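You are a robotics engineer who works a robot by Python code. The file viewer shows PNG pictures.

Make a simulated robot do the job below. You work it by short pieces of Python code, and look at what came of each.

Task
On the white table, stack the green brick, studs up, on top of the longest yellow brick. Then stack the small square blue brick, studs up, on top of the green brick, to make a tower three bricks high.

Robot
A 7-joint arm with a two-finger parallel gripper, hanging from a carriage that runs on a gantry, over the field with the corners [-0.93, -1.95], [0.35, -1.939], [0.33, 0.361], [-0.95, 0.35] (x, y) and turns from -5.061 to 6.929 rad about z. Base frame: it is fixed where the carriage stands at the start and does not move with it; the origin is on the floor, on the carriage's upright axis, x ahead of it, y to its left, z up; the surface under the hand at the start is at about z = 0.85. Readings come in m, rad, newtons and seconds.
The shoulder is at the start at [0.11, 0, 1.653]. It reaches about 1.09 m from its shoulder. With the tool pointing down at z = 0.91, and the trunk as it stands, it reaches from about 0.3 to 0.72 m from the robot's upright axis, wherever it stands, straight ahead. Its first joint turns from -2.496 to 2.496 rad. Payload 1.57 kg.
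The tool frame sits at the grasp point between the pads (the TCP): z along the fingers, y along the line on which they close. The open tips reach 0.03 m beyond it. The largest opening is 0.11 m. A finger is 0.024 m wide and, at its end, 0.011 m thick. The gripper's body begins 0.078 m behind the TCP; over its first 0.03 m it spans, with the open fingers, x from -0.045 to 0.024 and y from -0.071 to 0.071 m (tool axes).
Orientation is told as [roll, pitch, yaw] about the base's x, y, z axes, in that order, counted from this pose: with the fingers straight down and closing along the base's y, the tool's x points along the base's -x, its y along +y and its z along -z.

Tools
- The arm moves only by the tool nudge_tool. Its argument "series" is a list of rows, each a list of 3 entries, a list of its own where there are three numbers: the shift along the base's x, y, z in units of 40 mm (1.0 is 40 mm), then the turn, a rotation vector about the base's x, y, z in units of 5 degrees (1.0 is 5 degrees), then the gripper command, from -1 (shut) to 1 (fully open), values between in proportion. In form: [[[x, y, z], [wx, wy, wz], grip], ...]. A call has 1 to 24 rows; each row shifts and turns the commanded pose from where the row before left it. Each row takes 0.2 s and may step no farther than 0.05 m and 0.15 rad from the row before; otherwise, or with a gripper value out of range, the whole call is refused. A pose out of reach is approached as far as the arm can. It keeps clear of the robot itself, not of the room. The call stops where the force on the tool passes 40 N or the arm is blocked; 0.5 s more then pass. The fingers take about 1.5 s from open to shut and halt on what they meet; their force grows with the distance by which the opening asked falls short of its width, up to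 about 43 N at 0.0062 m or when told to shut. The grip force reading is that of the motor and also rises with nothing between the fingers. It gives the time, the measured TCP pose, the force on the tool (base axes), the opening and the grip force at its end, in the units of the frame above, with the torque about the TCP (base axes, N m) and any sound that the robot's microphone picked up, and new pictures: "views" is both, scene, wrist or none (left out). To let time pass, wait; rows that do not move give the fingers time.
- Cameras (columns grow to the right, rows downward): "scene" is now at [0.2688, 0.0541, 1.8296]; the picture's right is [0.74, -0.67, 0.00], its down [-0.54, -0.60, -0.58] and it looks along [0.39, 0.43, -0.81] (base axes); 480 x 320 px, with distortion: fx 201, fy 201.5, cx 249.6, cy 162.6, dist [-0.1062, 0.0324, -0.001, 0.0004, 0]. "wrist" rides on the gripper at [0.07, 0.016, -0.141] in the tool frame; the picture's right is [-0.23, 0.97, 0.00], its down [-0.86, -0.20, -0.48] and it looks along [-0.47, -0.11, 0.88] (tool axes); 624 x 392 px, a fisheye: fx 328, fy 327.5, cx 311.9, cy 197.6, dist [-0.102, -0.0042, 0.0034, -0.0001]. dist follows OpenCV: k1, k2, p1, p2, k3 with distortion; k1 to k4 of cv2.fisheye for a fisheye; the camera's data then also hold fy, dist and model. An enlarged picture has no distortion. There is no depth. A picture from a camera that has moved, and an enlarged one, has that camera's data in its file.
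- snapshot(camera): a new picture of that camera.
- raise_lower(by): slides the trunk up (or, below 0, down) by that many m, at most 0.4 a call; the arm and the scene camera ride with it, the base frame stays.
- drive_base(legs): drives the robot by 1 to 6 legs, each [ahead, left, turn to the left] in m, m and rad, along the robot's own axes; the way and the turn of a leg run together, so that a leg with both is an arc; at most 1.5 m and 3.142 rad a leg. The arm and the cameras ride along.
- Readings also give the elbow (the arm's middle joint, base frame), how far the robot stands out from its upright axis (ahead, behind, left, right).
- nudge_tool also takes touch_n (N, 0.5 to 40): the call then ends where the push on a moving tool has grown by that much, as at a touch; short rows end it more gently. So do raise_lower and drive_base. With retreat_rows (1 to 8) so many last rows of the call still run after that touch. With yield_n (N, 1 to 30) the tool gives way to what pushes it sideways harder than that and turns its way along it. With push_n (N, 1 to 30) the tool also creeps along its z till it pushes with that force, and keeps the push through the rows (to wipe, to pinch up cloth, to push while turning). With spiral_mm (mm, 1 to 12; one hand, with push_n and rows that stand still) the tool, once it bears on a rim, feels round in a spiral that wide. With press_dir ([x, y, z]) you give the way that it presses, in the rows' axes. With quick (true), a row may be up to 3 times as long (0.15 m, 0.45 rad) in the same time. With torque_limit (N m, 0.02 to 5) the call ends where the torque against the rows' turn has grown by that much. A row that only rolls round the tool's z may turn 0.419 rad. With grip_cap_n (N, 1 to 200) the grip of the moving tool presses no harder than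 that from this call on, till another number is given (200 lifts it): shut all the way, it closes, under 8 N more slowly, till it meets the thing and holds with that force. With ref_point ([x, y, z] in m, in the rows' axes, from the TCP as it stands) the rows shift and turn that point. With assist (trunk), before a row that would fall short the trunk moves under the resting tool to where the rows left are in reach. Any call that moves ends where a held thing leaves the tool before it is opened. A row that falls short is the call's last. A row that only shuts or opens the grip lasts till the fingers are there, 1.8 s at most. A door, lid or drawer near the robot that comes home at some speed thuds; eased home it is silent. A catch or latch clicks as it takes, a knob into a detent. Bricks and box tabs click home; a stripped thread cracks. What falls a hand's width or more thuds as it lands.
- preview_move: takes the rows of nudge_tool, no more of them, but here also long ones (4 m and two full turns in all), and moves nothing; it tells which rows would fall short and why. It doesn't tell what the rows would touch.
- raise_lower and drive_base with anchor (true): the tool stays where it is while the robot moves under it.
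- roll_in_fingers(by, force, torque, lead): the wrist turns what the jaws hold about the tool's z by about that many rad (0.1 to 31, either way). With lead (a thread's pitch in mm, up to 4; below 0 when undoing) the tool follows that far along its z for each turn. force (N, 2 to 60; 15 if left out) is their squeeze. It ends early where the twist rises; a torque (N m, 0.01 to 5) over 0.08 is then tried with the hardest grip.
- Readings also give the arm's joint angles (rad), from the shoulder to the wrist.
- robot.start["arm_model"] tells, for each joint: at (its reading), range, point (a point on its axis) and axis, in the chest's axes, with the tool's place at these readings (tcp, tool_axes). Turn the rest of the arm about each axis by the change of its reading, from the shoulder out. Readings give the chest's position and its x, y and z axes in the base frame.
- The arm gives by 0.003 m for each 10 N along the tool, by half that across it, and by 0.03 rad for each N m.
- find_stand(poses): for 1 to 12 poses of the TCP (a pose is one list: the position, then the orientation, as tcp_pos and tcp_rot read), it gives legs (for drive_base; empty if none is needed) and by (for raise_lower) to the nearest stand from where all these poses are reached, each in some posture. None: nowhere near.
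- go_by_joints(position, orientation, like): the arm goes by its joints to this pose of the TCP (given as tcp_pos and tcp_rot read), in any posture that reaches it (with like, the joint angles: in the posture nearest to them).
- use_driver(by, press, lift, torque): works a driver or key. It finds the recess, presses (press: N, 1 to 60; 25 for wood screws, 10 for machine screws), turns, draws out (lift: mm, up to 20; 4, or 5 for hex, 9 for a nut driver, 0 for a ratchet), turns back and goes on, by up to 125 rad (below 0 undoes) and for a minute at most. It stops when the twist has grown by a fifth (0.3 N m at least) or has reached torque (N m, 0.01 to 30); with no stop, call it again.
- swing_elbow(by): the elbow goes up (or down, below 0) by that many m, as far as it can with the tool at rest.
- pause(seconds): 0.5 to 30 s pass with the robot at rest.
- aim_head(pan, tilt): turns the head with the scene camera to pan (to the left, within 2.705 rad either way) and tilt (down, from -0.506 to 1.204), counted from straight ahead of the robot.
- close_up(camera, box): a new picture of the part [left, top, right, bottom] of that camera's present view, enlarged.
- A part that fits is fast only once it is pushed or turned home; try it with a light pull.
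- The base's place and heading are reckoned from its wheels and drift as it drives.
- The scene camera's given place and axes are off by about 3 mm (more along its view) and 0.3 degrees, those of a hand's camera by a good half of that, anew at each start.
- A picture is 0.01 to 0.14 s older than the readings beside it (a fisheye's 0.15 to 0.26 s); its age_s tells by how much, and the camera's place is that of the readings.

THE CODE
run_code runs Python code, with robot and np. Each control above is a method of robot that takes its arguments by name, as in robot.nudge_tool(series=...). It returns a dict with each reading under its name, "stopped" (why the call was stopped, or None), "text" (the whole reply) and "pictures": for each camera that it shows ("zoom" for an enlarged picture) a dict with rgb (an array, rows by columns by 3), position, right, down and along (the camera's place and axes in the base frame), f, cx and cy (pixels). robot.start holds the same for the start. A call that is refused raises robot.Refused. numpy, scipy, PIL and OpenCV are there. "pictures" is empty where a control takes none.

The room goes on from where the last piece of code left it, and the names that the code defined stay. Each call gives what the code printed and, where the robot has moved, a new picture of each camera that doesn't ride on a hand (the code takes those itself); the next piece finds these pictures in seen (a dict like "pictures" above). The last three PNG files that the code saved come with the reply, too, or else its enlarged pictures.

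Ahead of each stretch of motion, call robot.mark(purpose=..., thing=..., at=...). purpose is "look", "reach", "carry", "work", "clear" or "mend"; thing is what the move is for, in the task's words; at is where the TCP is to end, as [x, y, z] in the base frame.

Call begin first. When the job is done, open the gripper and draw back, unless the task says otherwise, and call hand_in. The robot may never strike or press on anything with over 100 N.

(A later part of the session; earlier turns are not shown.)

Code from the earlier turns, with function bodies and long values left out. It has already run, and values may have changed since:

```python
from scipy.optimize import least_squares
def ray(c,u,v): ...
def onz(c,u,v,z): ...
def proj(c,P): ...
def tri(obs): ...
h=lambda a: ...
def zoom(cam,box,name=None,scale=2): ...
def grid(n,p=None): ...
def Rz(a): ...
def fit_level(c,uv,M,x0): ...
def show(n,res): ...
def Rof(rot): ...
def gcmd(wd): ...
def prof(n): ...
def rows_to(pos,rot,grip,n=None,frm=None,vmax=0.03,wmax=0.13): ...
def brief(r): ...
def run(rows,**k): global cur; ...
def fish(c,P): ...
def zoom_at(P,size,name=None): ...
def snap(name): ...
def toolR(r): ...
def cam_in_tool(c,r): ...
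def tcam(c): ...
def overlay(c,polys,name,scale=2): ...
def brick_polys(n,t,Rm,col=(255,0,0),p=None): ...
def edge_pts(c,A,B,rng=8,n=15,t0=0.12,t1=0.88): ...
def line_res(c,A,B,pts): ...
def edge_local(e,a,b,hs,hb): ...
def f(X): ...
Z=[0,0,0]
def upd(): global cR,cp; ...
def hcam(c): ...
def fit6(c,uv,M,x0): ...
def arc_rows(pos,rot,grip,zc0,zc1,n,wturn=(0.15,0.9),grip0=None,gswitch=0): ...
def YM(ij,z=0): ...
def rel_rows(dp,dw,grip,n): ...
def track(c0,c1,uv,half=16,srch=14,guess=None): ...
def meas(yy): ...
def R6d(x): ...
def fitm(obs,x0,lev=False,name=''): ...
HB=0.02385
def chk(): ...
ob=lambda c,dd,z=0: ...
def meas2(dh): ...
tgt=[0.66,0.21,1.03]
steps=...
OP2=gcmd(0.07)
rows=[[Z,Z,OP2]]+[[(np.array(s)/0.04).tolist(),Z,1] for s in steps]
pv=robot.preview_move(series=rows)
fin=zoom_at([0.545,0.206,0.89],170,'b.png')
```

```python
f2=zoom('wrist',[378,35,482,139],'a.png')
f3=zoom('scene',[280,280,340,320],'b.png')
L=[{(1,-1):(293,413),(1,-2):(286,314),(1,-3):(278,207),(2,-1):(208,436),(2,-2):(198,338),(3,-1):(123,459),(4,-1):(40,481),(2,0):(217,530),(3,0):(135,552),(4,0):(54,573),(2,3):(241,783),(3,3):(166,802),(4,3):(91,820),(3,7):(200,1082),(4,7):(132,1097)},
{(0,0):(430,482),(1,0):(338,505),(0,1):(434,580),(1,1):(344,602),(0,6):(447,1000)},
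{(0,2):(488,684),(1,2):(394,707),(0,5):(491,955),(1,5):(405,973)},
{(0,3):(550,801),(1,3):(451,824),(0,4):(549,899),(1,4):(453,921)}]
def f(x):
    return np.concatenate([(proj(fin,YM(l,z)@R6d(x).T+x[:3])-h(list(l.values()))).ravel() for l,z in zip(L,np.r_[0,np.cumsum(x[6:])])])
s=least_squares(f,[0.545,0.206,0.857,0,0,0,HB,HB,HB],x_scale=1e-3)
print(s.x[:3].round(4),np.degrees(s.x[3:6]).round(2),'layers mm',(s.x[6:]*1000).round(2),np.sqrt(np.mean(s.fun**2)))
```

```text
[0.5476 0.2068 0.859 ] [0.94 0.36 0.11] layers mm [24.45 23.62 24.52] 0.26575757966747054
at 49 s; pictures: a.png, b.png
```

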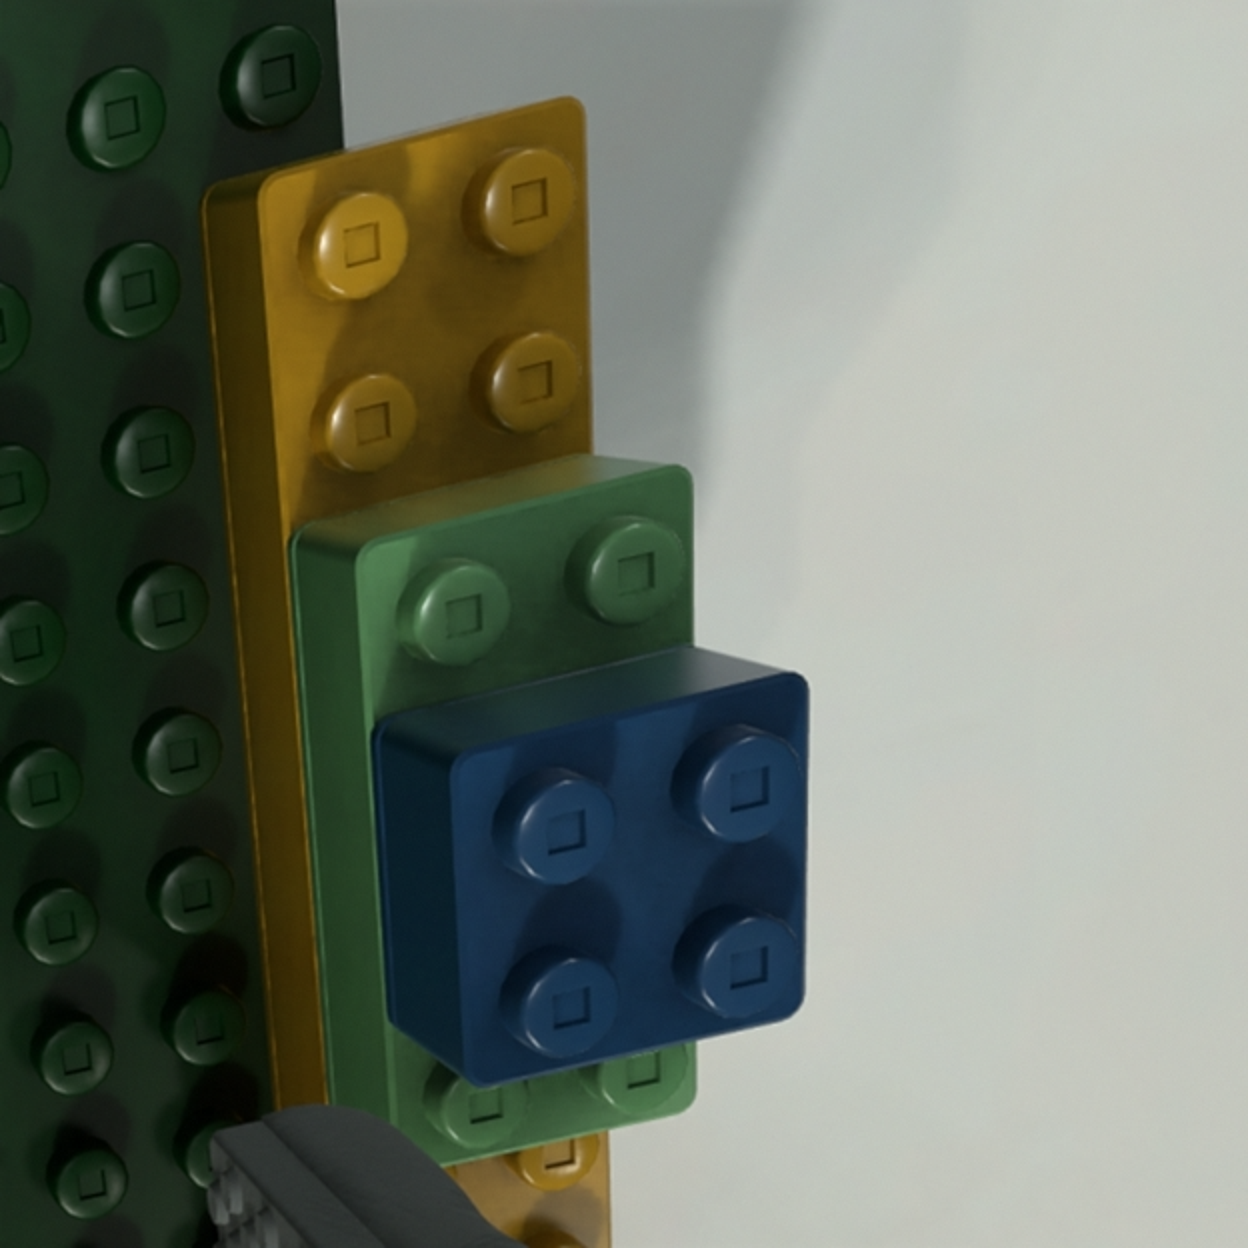

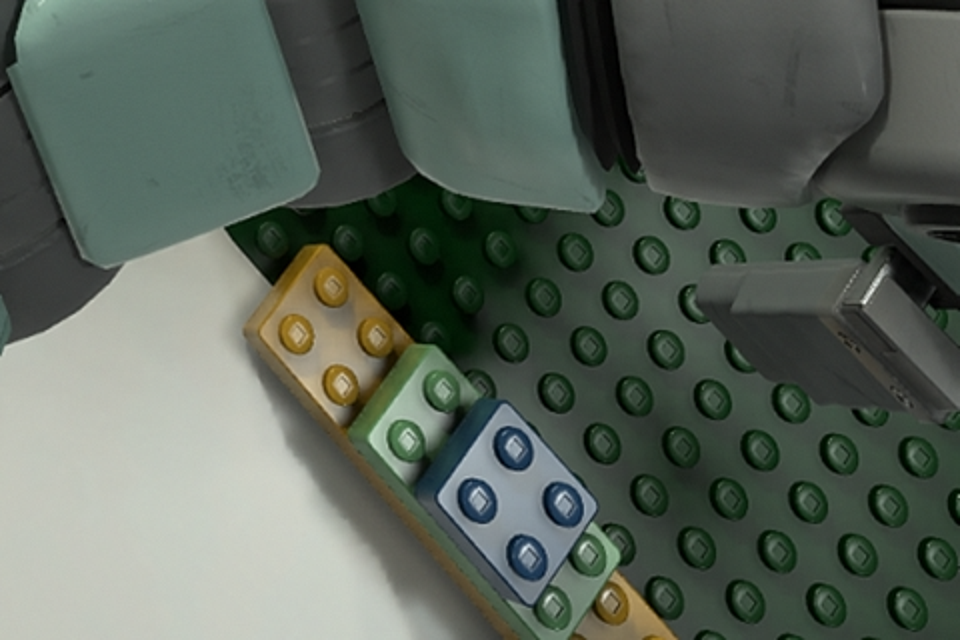

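```python
L=[{(1,-1):(278.5,75),(2,-1):(121.5,117.5),(2,0):(139,290),(2,1):(154.5,453),(2,2):(169.5,607.5),(2,3):(183.5,754.5),(2,4):(196,894),(3,2):(26.5,642),(3,3):(44.5,788),(3,4):(62,926.5),(3,5):(78,1058.5),(3,6):(94,1184)},
{(0,0):(529.5,200.5),(1,0):(362,244),(0,1):(535,381.5),(1,1):(373,423),(0,6):(561,1151)},
{(0,2):(636.5,572),(1,2):(463.5,614),(0,5):(644,1070),(1,5):(486,1104.5)},
{(0,3):(749.5,788),(1,3):(567,831),(0,4):(749,967),(1,4):(571.5,1007)}]
def f(x):
    return np.concatenate([(proj(f2,YM(l,z)@R6d(x).T+x[:3])-h(list(l.values()))).ravel() for l,z in zip(L,np.r_[0,np.cumsum(x[6:])])])
s=least_squares(f,[0.545,0.206,0.857,0,0,0,HB,HB,HB],x_scale=1e-3)
print(s.x[:3].round(4),np.degrees(s.x[3:6]).round(2),'layers mm',(s.x[6:]*1000).round(2),np.sqrt(np.mean(s.fun**2)))
```

```text
[0.5477 0.2069 0.8595] [0.94 0.34 0.13] layers mm [24.19 23.99 24.2 ] 0.2495889991153516
at 49 s; pictures: none, as the robot has not moved
```

Request:
hand_in()

```text
Handed in.
```

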